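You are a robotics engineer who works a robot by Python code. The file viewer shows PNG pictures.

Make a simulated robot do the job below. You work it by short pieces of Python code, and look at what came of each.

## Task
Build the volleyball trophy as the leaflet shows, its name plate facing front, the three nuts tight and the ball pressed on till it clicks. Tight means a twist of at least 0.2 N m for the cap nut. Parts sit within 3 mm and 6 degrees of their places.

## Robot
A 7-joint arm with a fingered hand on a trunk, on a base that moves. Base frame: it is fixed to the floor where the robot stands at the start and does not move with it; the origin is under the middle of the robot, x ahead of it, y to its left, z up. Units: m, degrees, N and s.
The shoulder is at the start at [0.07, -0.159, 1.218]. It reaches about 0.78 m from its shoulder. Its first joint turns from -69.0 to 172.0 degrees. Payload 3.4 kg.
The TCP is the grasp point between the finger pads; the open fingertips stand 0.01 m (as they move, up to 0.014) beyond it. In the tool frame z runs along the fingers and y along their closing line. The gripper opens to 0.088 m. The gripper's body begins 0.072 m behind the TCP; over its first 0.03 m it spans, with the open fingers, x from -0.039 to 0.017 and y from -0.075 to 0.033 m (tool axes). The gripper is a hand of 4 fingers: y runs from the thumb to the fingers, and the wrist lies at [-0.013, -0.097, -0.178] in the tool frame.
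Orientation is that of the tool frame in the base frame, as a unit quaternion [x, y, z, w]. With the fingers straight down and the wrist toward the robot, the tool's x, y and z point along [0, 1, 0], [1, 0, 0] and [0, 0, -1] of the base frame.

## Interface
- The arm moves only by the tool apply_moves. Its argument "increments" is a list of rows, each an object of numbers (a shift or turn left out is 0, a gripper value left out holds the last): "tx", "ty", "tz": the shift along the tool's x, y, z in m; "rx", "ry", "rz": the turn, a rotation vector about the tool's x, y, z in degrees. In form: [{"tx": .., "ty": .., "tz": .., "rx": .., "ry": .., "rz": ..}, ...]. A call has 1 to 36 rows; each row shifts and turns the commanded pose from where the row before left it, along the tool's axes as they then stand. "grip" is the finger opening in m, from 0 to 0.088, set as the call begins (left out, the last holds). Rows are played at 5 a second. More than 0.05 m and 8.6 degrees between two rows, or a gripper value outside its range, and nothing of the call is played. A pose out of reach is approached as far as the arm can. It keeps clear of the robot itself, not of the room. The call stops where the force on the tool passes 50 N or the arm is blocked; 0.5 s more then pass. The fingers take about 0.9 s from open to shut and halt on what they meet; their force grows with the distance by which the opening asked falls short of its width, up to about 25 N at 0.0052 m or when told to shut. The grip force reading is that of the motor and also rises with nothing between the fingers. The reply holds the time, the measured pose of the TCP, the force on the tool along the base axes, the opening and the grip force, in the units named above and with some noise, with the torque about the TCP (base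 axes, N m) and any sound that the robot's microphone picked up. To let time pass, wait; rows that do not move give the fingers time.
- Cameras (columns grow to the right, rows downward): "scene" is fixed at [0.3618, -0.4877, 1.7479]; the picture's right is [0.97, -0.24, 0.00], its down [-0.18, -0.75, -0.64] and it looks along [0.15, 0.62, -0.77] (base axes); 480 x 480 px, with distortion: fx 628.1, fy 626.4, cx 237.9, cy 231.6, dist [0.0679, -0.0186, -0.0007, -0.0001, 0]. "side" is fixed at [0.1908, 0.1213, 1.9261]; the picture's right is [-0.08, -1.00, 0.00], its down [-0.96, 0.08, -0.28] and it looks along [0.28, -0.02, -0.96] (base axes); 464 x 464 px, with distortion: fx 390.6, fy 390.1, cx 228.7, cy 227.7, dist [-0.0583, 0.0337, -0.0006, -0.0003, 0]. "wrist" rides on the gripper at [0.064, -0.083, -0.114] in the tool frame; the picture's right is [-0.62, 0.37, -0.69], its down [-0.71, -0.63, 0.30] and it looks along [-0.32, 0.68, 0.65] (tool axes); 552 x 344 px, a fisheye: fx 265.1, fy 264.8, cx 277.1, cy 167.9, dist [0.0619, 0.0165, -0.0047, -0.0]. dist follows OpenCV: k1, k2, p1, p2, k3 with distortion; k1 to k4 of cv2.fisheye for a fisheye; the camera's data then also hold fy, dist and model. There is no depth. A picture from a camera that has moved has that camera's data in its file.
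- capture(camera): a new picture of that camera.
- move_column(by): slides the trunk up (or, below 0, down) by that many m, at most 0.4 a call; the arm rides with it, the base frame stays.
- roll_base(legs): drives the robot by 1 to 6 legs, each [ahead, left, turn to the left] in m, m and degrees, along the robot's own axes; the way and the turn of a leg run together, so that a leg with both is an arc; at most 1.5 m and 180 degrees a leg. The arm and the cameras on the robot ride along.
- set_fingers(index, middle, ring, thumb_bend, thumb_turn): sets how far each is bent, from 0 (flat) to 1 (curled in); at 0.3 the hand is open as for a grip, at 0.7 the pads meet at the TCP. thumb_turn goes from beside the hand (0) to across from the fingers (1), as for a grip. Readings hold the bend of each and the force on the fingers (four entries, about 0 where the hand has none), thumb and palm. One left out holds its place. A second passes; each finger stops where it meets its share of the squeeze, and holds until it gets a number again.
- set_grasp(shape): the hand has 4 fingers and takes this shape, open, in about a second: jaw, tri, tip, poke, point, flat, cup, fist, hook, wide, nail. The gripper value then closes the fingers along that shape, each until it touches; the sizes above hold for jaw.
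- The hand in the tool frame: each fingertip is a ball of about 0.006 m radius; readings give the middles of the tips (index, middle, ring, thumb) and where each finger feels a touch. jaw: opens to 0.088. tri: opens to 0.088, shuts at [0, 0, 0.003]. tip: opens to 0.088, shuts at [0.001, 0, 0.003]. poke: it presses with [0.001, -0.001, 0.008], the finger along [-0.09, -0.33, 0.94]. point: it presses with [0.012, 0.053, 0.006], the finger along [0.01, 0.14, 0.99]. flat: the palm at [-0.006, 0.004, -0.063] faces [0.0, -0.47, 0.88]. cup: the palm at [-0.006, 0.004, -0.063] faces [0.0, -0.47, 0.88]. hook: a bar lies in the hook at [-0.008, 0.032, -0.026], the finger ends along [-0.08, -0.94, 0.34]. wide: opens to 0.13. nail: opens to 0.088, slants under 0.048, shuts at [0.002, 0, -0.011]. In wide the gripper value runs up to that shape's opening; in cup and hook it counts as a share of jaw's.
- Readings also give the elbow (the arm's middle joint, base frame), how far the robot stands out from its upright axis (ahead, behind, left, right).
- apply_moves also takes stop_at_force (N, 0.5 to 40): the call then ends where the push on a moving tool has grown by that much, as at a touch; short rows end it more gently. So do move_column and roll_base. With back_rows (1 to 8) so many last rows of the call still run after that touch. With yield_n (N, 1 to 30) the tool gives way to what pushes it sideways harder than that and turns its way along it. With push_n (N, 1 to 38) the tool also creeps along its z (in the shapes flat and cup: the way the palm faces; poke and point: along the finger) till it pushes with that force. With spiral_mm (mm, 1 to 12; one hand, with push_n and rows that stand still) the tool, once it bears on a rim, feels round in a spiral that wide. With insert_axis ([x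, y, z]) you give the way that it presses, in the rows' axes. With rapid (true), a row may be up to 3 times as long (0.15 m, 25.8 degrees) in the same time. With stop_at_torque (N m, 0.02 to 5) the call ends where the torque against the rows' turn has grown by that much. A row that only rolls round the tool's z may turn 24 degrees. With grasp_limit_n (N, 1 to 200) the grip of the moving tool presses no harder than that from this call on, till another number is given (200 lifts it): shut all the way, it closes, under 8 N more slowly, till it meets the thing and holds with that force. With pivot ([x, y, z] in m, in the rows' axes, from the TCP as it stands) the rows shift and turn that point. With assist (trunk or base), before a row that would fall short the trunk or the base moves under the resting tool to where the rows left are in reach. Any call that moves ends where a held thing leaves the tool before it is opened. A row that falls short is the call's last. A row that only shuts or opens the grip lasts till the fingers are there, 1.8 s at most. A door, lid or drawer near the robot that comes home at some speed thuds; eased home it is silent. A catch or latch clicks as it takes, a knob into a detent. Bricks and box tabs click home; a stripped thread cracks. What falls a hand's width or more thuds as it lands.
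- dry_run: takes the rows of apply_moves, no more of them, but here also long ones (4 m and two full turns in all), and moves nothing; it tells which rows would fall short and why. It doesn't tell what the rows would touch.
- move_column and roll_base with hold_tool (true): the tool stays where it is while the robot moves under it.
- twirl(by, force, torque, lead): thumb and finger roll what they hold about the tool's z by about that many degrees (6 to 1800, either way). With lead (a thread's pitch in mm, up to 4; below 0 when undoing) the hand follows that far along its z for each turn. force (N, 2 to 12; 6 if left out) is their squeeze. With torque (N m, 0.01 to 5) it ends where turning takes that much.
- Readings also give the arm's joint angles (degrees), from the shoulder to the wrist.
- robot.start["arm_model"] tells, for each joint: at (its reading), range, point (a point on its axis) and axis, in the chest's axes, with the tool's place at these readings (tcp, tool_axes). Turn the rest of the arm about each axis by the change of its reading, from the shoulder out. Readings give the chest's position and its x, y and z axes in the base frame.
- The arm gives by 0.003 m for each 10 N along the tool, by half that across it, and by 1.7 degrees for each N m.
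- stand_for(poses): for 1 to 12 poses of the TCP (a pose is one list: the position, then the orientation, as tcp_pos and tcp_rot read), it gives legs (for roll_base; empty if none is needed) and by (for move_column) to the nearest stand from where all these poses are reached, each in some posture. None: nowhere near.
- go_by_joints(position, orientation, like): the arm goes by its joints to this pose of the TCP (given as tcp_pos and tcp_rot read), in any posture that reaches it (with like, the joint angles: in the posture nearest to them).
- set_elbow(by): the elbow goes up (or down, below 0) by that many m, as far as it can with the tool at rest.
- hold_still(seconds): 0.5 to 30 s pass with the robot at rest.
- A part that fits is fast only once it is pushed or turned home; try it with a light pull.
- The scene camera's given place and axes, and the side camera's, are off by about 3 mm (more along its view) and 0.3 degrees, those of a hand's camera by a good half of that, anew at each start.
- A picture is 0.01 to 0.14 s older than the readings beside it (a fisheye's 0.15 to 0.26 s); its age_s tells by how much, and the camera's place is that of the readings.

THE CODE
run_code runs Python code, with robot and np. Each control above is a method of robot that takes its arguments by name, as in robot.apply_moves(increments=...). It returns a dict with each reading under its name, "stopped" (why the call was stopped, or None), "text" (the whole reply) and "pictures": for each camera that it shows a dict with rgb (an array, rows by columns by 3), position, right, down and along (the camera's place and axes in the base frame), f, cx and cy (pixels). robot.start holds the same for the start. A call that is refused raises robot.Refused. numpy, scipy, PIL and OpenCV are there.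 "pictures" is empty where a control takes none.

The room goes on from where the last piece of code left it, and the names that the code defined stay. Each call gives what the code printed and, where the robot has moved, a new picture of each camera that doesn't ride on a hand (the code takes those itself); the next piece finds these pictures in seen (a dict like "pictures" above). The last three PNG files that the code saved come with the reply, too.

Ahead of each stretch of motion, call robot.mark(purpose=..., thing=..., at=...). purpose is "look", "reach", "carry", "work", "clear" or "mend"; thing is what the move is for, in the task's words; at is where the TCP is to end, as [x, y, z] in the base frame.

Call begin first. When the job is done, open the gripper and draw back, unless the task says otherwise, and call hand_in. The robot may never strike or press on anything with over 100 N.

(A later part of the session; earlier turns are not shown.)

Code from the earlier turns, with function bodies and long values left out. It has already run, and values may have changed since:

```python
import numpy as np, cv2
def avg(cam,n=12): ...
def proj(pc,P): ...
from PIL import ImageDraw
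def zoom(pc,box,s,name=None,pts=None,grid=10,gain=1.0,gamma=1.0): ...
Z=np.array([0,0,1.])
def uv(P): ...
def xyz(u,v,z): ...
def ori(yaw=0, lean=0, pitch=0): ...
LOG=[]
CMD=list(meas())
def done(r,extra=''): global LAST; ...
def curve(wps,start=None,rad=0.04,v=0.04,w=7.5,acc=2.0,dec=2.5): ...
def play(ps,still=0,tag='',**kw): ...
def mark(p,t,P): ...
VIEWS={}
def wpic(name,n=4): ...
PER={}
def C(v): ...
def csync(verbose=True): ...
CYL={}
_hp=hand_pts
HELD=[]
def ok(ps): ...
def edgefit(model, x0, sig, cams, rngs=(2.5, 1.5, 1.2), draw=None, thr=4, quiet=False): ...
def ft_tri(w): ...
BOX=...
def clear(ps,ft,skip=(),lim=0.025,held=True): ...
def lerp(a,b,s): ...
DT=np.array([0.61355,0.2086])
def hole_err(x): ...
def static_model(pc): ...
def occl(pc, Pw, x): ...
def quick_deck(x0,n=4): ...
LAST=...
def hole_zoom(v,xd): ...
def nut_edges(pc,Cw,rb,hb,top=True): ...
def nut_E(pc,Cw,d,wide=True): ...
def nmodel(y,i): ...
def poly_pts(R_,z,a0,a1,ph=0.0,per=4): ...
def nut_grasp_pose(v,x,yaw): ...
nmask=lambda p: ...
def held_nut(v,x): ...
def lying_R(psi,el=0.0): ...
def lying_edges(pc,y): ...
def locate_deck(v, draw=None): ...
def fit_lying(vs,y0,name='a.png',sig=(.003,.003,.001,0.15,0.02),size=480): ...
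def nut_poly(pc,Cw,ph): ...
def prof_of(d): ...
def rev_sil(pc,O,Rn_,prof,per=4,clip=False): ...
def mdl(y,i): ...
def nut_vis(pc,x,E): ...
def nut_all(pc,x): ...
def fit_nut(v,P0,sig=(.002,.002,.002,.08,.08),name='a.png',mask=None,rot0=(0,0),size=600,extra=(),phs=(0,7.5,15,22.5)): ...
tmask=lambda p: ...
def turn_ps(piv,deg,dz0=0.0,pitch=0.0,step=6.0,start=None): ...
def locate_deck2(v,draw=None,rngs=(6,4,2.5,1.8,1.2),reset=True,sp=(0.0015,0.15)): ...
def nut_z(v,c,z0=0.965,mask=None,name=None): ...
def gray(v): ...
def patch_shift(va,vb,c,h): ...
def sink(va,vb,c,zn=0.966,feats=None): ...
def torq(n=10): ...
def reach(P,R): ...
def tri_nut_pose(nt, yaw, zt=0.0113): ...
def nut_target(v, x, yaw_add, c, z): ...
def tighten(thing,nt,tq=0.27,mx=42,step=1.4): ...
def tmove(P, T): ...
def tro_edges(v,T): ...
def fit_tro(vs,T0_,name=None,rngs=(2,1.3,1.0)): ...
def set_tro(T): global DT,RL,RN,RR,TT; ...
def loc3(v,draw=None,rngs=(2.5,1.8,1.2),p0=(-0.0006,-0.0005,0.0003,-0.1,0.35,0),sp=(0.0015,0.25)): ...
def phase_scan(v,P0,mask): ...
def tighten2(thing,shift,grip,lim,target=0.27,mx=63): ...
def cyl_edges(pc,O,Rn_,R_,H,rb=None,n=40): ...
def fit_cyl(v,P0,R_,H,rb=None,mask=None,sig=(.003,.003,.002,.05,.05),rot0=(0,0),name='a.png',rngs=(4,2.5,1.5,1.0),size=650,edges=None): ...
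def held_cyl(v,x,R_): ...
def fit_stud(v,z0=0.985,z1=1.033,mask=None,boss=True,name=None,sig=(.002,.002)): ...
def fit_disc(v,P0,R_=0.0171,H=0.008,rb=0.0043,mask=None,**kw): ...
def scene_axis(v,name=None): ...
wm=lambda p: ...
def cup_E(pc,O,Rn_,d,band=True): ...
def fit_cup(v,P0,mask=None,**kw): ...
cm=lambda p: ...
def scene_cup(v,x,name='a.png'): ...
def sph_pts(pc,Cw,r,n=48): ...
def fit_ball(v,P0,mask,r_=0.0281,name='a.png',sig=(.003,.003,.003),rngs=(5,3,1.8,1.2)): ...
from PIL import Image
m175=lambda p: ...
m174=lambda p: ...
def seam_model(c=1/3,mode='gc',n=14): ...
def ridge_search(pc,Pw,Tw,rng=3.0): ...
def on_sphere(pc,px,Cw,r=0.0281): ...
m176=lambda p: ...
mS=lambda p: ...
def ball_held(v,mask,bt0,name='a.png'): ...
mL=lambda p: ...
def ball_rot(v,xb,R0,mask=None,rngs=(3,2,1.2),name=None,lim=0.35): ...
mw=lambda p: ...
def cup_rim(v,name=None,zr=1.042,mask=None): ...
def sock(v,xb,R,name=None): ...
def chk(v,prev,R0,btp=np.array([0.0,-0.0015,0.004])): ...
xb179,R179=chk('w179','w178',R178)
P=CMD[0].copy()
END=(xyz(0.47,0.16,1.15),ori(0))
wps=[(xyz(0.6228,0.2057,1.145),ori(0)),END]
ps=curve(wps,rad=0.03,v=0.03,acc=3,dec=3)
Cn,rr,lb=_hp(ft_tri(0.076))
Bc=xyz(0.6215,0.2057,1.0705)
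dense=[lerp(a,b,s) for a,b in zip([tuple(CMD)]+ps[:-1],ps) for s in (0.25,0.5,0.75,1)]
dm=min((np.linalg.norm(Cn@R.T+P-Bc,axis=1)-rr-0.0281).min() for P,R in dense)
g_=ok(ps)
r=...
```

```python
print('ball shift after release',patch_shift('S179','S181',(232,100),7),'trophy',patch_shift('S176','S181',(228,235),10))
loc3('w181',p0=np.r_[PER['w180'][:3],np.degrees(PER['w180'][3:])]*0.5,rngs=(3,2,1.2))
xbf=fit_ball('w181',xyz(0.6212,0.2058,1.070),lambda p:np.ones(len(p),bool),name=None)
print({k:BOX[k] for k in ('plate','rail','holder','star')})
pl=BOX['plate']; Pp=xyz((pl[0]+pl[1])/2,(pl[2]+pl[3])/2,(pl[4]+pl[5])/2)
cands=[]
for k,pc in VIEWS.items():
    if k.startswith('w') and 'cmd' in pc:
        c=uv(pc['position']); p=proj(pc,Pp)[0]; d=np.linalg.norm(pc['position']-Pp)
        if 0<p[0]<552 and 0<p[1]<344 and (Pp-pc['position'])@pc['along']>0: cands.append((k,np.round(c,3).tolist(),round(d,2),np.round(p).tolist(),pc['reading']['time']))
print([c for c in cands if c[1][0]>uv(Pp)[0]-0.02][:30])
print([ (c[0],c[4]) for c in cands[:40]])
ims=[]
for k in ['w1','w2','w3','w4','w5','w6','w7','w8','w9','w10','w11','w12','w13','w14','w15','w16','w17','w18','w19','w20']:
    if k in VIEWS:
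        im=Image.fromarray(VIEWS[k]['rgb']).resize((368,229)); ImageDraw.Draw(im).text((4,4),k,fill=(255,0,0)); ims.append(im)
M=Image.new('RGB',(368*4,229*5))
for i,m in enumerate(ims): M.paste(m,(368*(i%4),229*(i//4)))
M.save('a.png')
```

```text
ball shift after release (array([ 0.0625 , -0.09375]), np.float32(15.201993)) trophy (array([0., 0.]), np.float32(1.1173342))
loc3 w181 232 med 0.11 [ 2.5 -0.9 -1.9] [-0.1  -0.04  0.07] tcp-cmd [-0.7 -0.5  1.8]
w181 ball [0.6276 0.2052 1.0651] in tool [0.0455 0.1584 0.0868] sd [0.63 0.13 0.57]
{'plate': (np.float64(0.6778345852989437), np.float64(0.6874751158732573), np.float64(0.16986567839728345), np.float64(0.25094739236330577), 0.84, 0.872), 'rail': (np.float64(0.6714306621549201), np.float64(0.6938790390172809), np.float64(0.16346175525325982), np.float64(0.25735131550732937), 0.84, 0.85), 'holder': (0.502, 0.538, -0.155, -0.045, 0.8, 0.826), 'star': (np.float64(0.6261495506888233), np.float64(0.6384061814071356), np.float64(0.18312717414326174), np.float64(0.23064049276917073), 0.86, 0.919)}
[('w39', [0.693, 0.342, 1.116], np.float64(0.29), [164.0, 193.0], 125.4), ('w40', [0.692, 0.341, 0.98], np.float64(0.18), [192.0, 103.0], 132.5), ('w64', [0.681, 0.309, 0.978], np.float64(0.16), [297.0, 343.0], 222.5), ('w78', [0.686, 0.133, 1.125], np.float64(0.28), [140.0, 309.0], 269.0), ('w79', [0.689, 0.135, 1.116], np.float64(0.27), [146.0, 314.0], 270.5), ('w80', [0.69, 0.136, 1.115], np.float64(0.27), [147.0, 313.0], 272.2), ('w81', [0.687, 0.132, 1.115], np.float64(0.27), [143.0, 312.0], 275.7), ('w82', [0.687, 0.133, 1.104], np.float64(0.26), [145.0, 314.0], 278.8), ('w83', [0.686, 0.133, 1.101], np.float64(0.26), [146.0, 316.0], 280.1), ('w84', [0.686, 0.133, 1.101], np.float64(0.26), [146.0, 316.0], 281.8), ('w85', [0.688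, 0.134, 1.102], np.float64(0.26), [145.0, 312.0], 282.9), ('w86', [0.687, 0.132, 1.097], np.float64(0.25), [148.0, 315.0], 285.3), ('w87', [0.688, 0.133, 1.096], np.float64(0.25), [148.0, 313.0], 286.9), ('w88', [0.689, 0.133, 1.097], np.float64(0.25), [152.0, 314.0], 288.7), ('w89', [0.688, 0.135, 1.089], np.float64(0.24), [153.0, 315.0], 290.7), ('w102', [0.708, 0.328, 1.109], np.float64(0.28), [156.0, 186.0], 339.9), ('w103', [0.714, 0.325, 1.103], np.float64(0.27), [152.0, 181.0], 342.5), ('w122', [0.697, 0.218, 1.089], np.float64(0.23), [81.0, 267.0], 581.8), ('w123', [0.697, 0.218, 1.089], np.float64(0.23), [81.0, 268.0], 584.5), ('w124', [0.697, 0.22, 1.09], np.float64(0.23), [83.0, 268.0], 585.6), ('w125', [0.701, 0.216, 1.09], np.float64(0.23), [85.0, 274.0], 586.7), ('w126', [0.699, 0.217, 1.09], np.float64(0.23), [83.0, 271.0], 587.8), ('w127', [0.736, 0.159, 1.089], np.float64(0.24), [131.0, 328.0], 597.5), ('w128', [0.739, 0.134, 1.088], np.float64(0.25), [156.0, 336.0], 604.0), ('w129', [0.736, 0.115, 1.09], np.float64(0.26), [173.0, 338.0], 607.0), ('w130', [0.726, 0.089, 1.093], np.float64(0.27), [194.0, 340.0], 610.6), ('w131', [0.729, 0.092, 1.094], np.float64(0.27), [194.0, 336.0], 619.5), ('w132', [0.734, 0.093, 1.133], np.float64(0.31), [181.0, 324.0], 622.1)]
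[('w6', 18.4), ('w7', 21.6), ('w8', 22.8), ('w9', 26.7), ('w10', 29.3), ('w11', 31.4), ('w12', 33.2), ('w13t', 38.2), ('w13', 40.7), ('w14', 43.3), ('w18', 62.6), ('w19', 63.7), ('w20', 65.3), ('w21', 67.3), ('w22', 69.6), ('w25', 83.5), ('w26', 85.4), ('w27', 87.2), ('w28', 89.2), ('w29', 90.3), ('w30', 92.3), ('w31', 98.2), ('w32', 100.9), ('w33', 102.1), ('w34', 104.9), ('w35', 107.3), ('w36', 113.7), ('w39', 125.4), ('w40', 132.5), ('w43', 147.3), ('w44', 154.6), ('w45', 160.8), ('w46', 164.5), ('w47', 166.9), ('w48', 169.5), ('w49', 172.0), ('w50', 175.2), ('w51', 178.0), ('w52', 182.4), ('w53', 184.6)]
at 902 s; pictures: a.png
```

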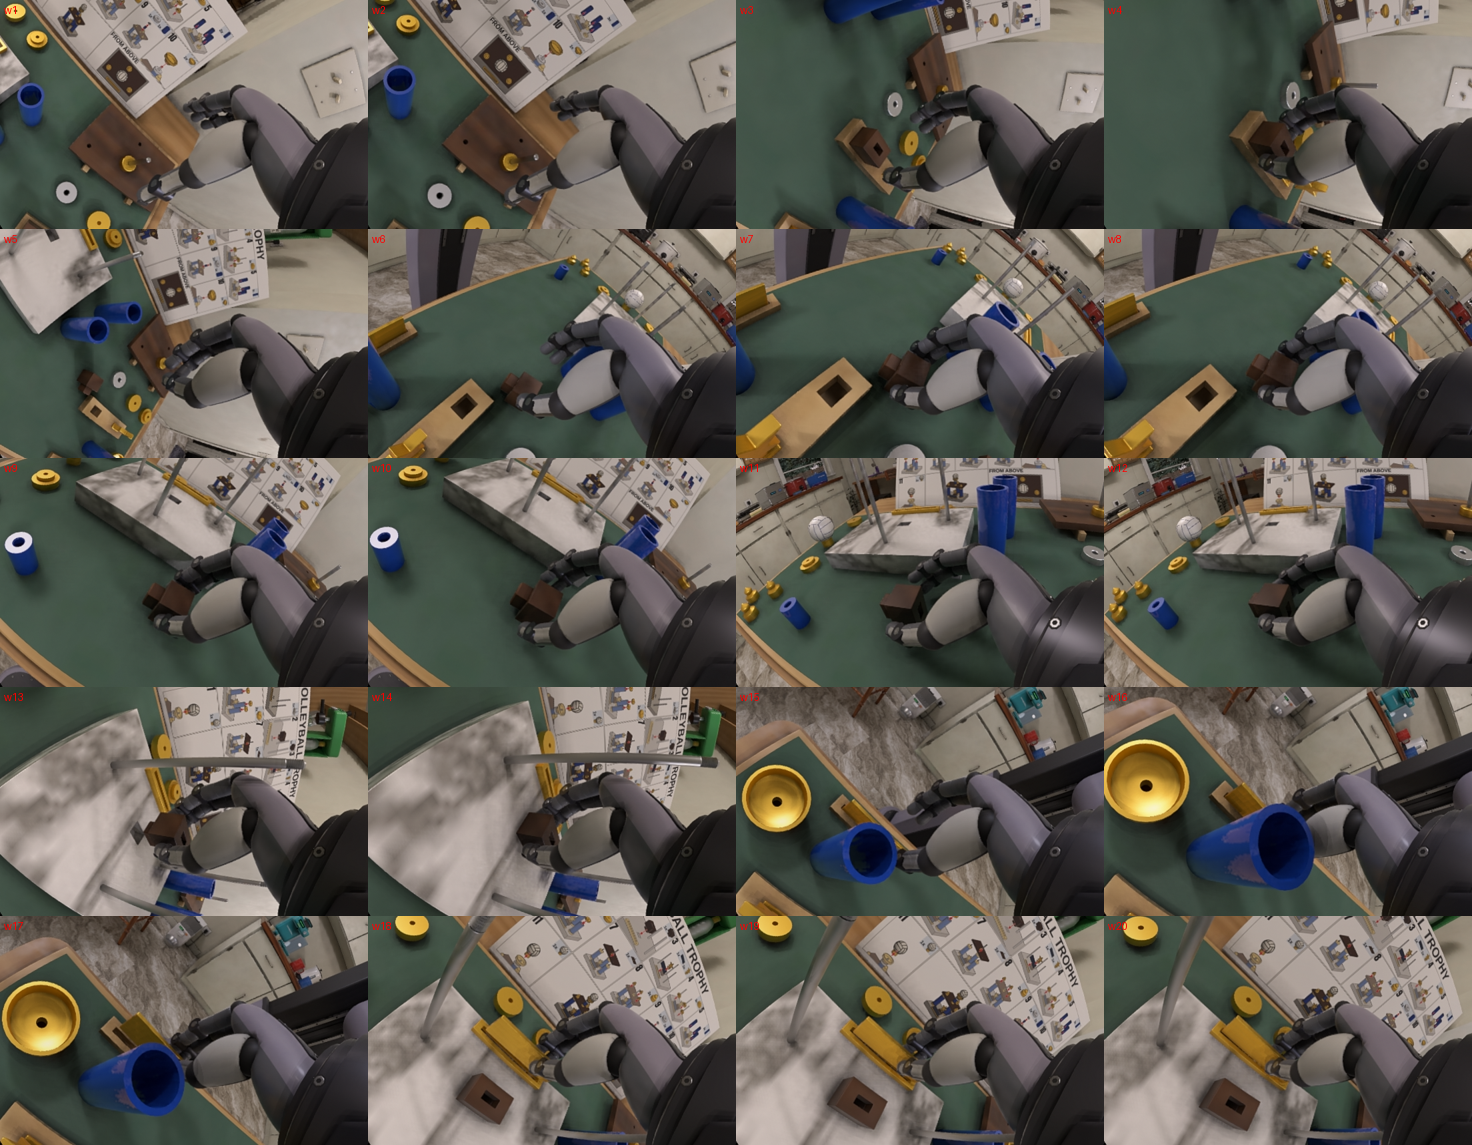

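```python
ims=[]
for k in ['w22','w40','w103','w128','w129','w132']:
    pc=C(k); p=proj(pc,Pp)[0]; x0=int(np.clip(p[0]-70,0,412)); y0=int(np.clip(p[1]-60,0,224))
    im=zoom(pc,(x0,y0,x0+140,y0+120),3.4,grid=0,gamma=0.7); ImageDraw.Draw(im).text((4,4),k,fill=(255,0,0)); ims.append(im)
M=Image.new('RGB',(476*3,408*2))
for i,m in enumerate(ims): M.paste(m,(476*(i%3),408*(i//3)))
M.save('a.png')
cams=[C('w181'),C('S181'),C('D181')]
xb,sd=edgefit(lambda x,i:sph_pts(cams[i],xyz(*x[:3]),x[3],64),[0.621,0.206,1.070,0.0281],(.003,.003,.003,.0005),cams,rngs=(2.5,1.6,1.1),draw=('b.png',450))
print('ball',np.round(xb,4),'stud',DT)
```

```text
edgefit n [55, 61, 63] med px 0.2 sd [0.15 0.11 0.16 0.06]
ball [0.6195 0.2062 1.0712 0.0276] stud [0.62035 0.20615]
at 902 s; pictures: a.png, b.png
```

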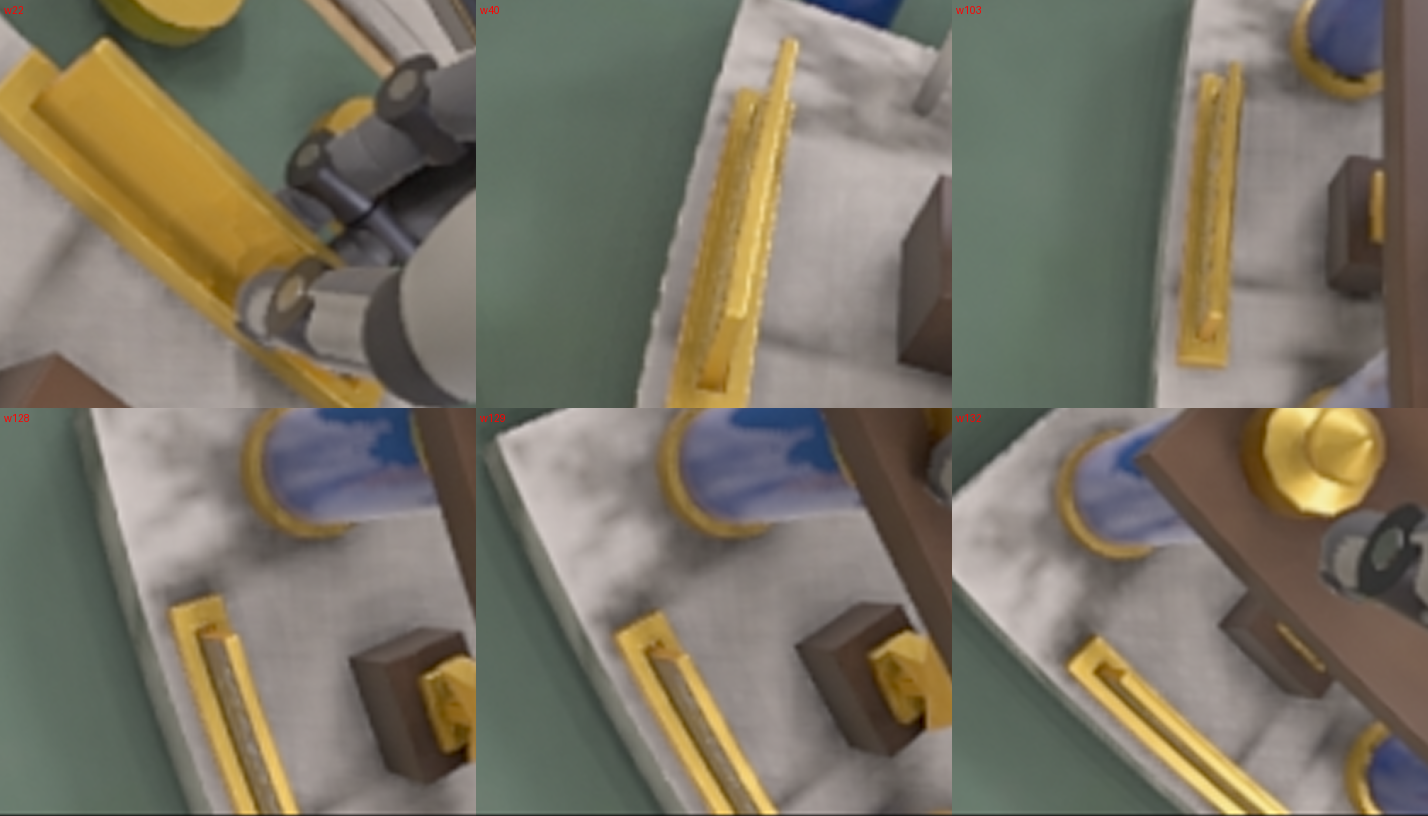

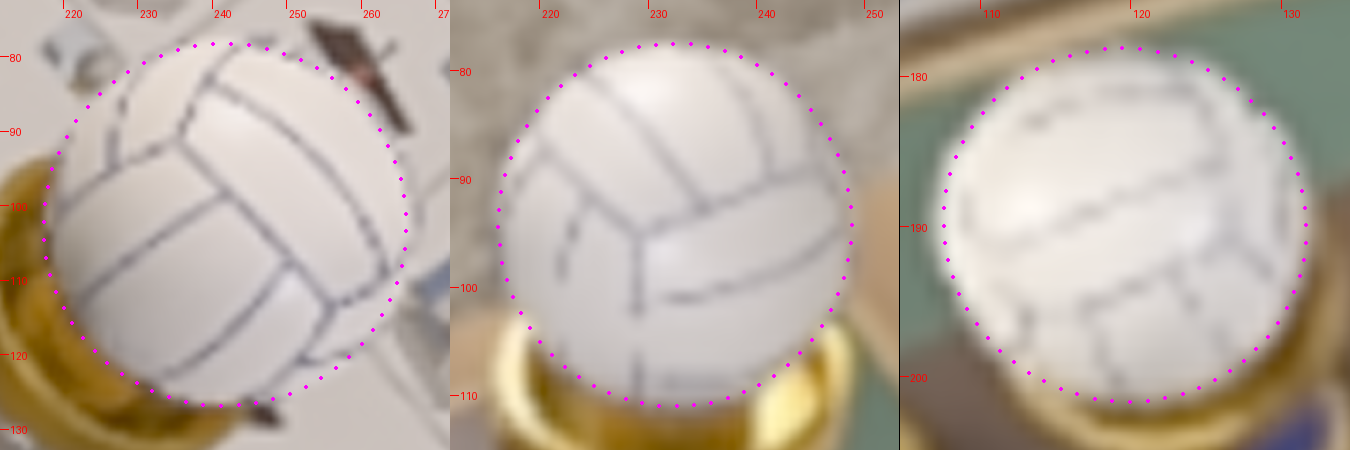

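Request:
hand_in()

```text
Handed in.
```

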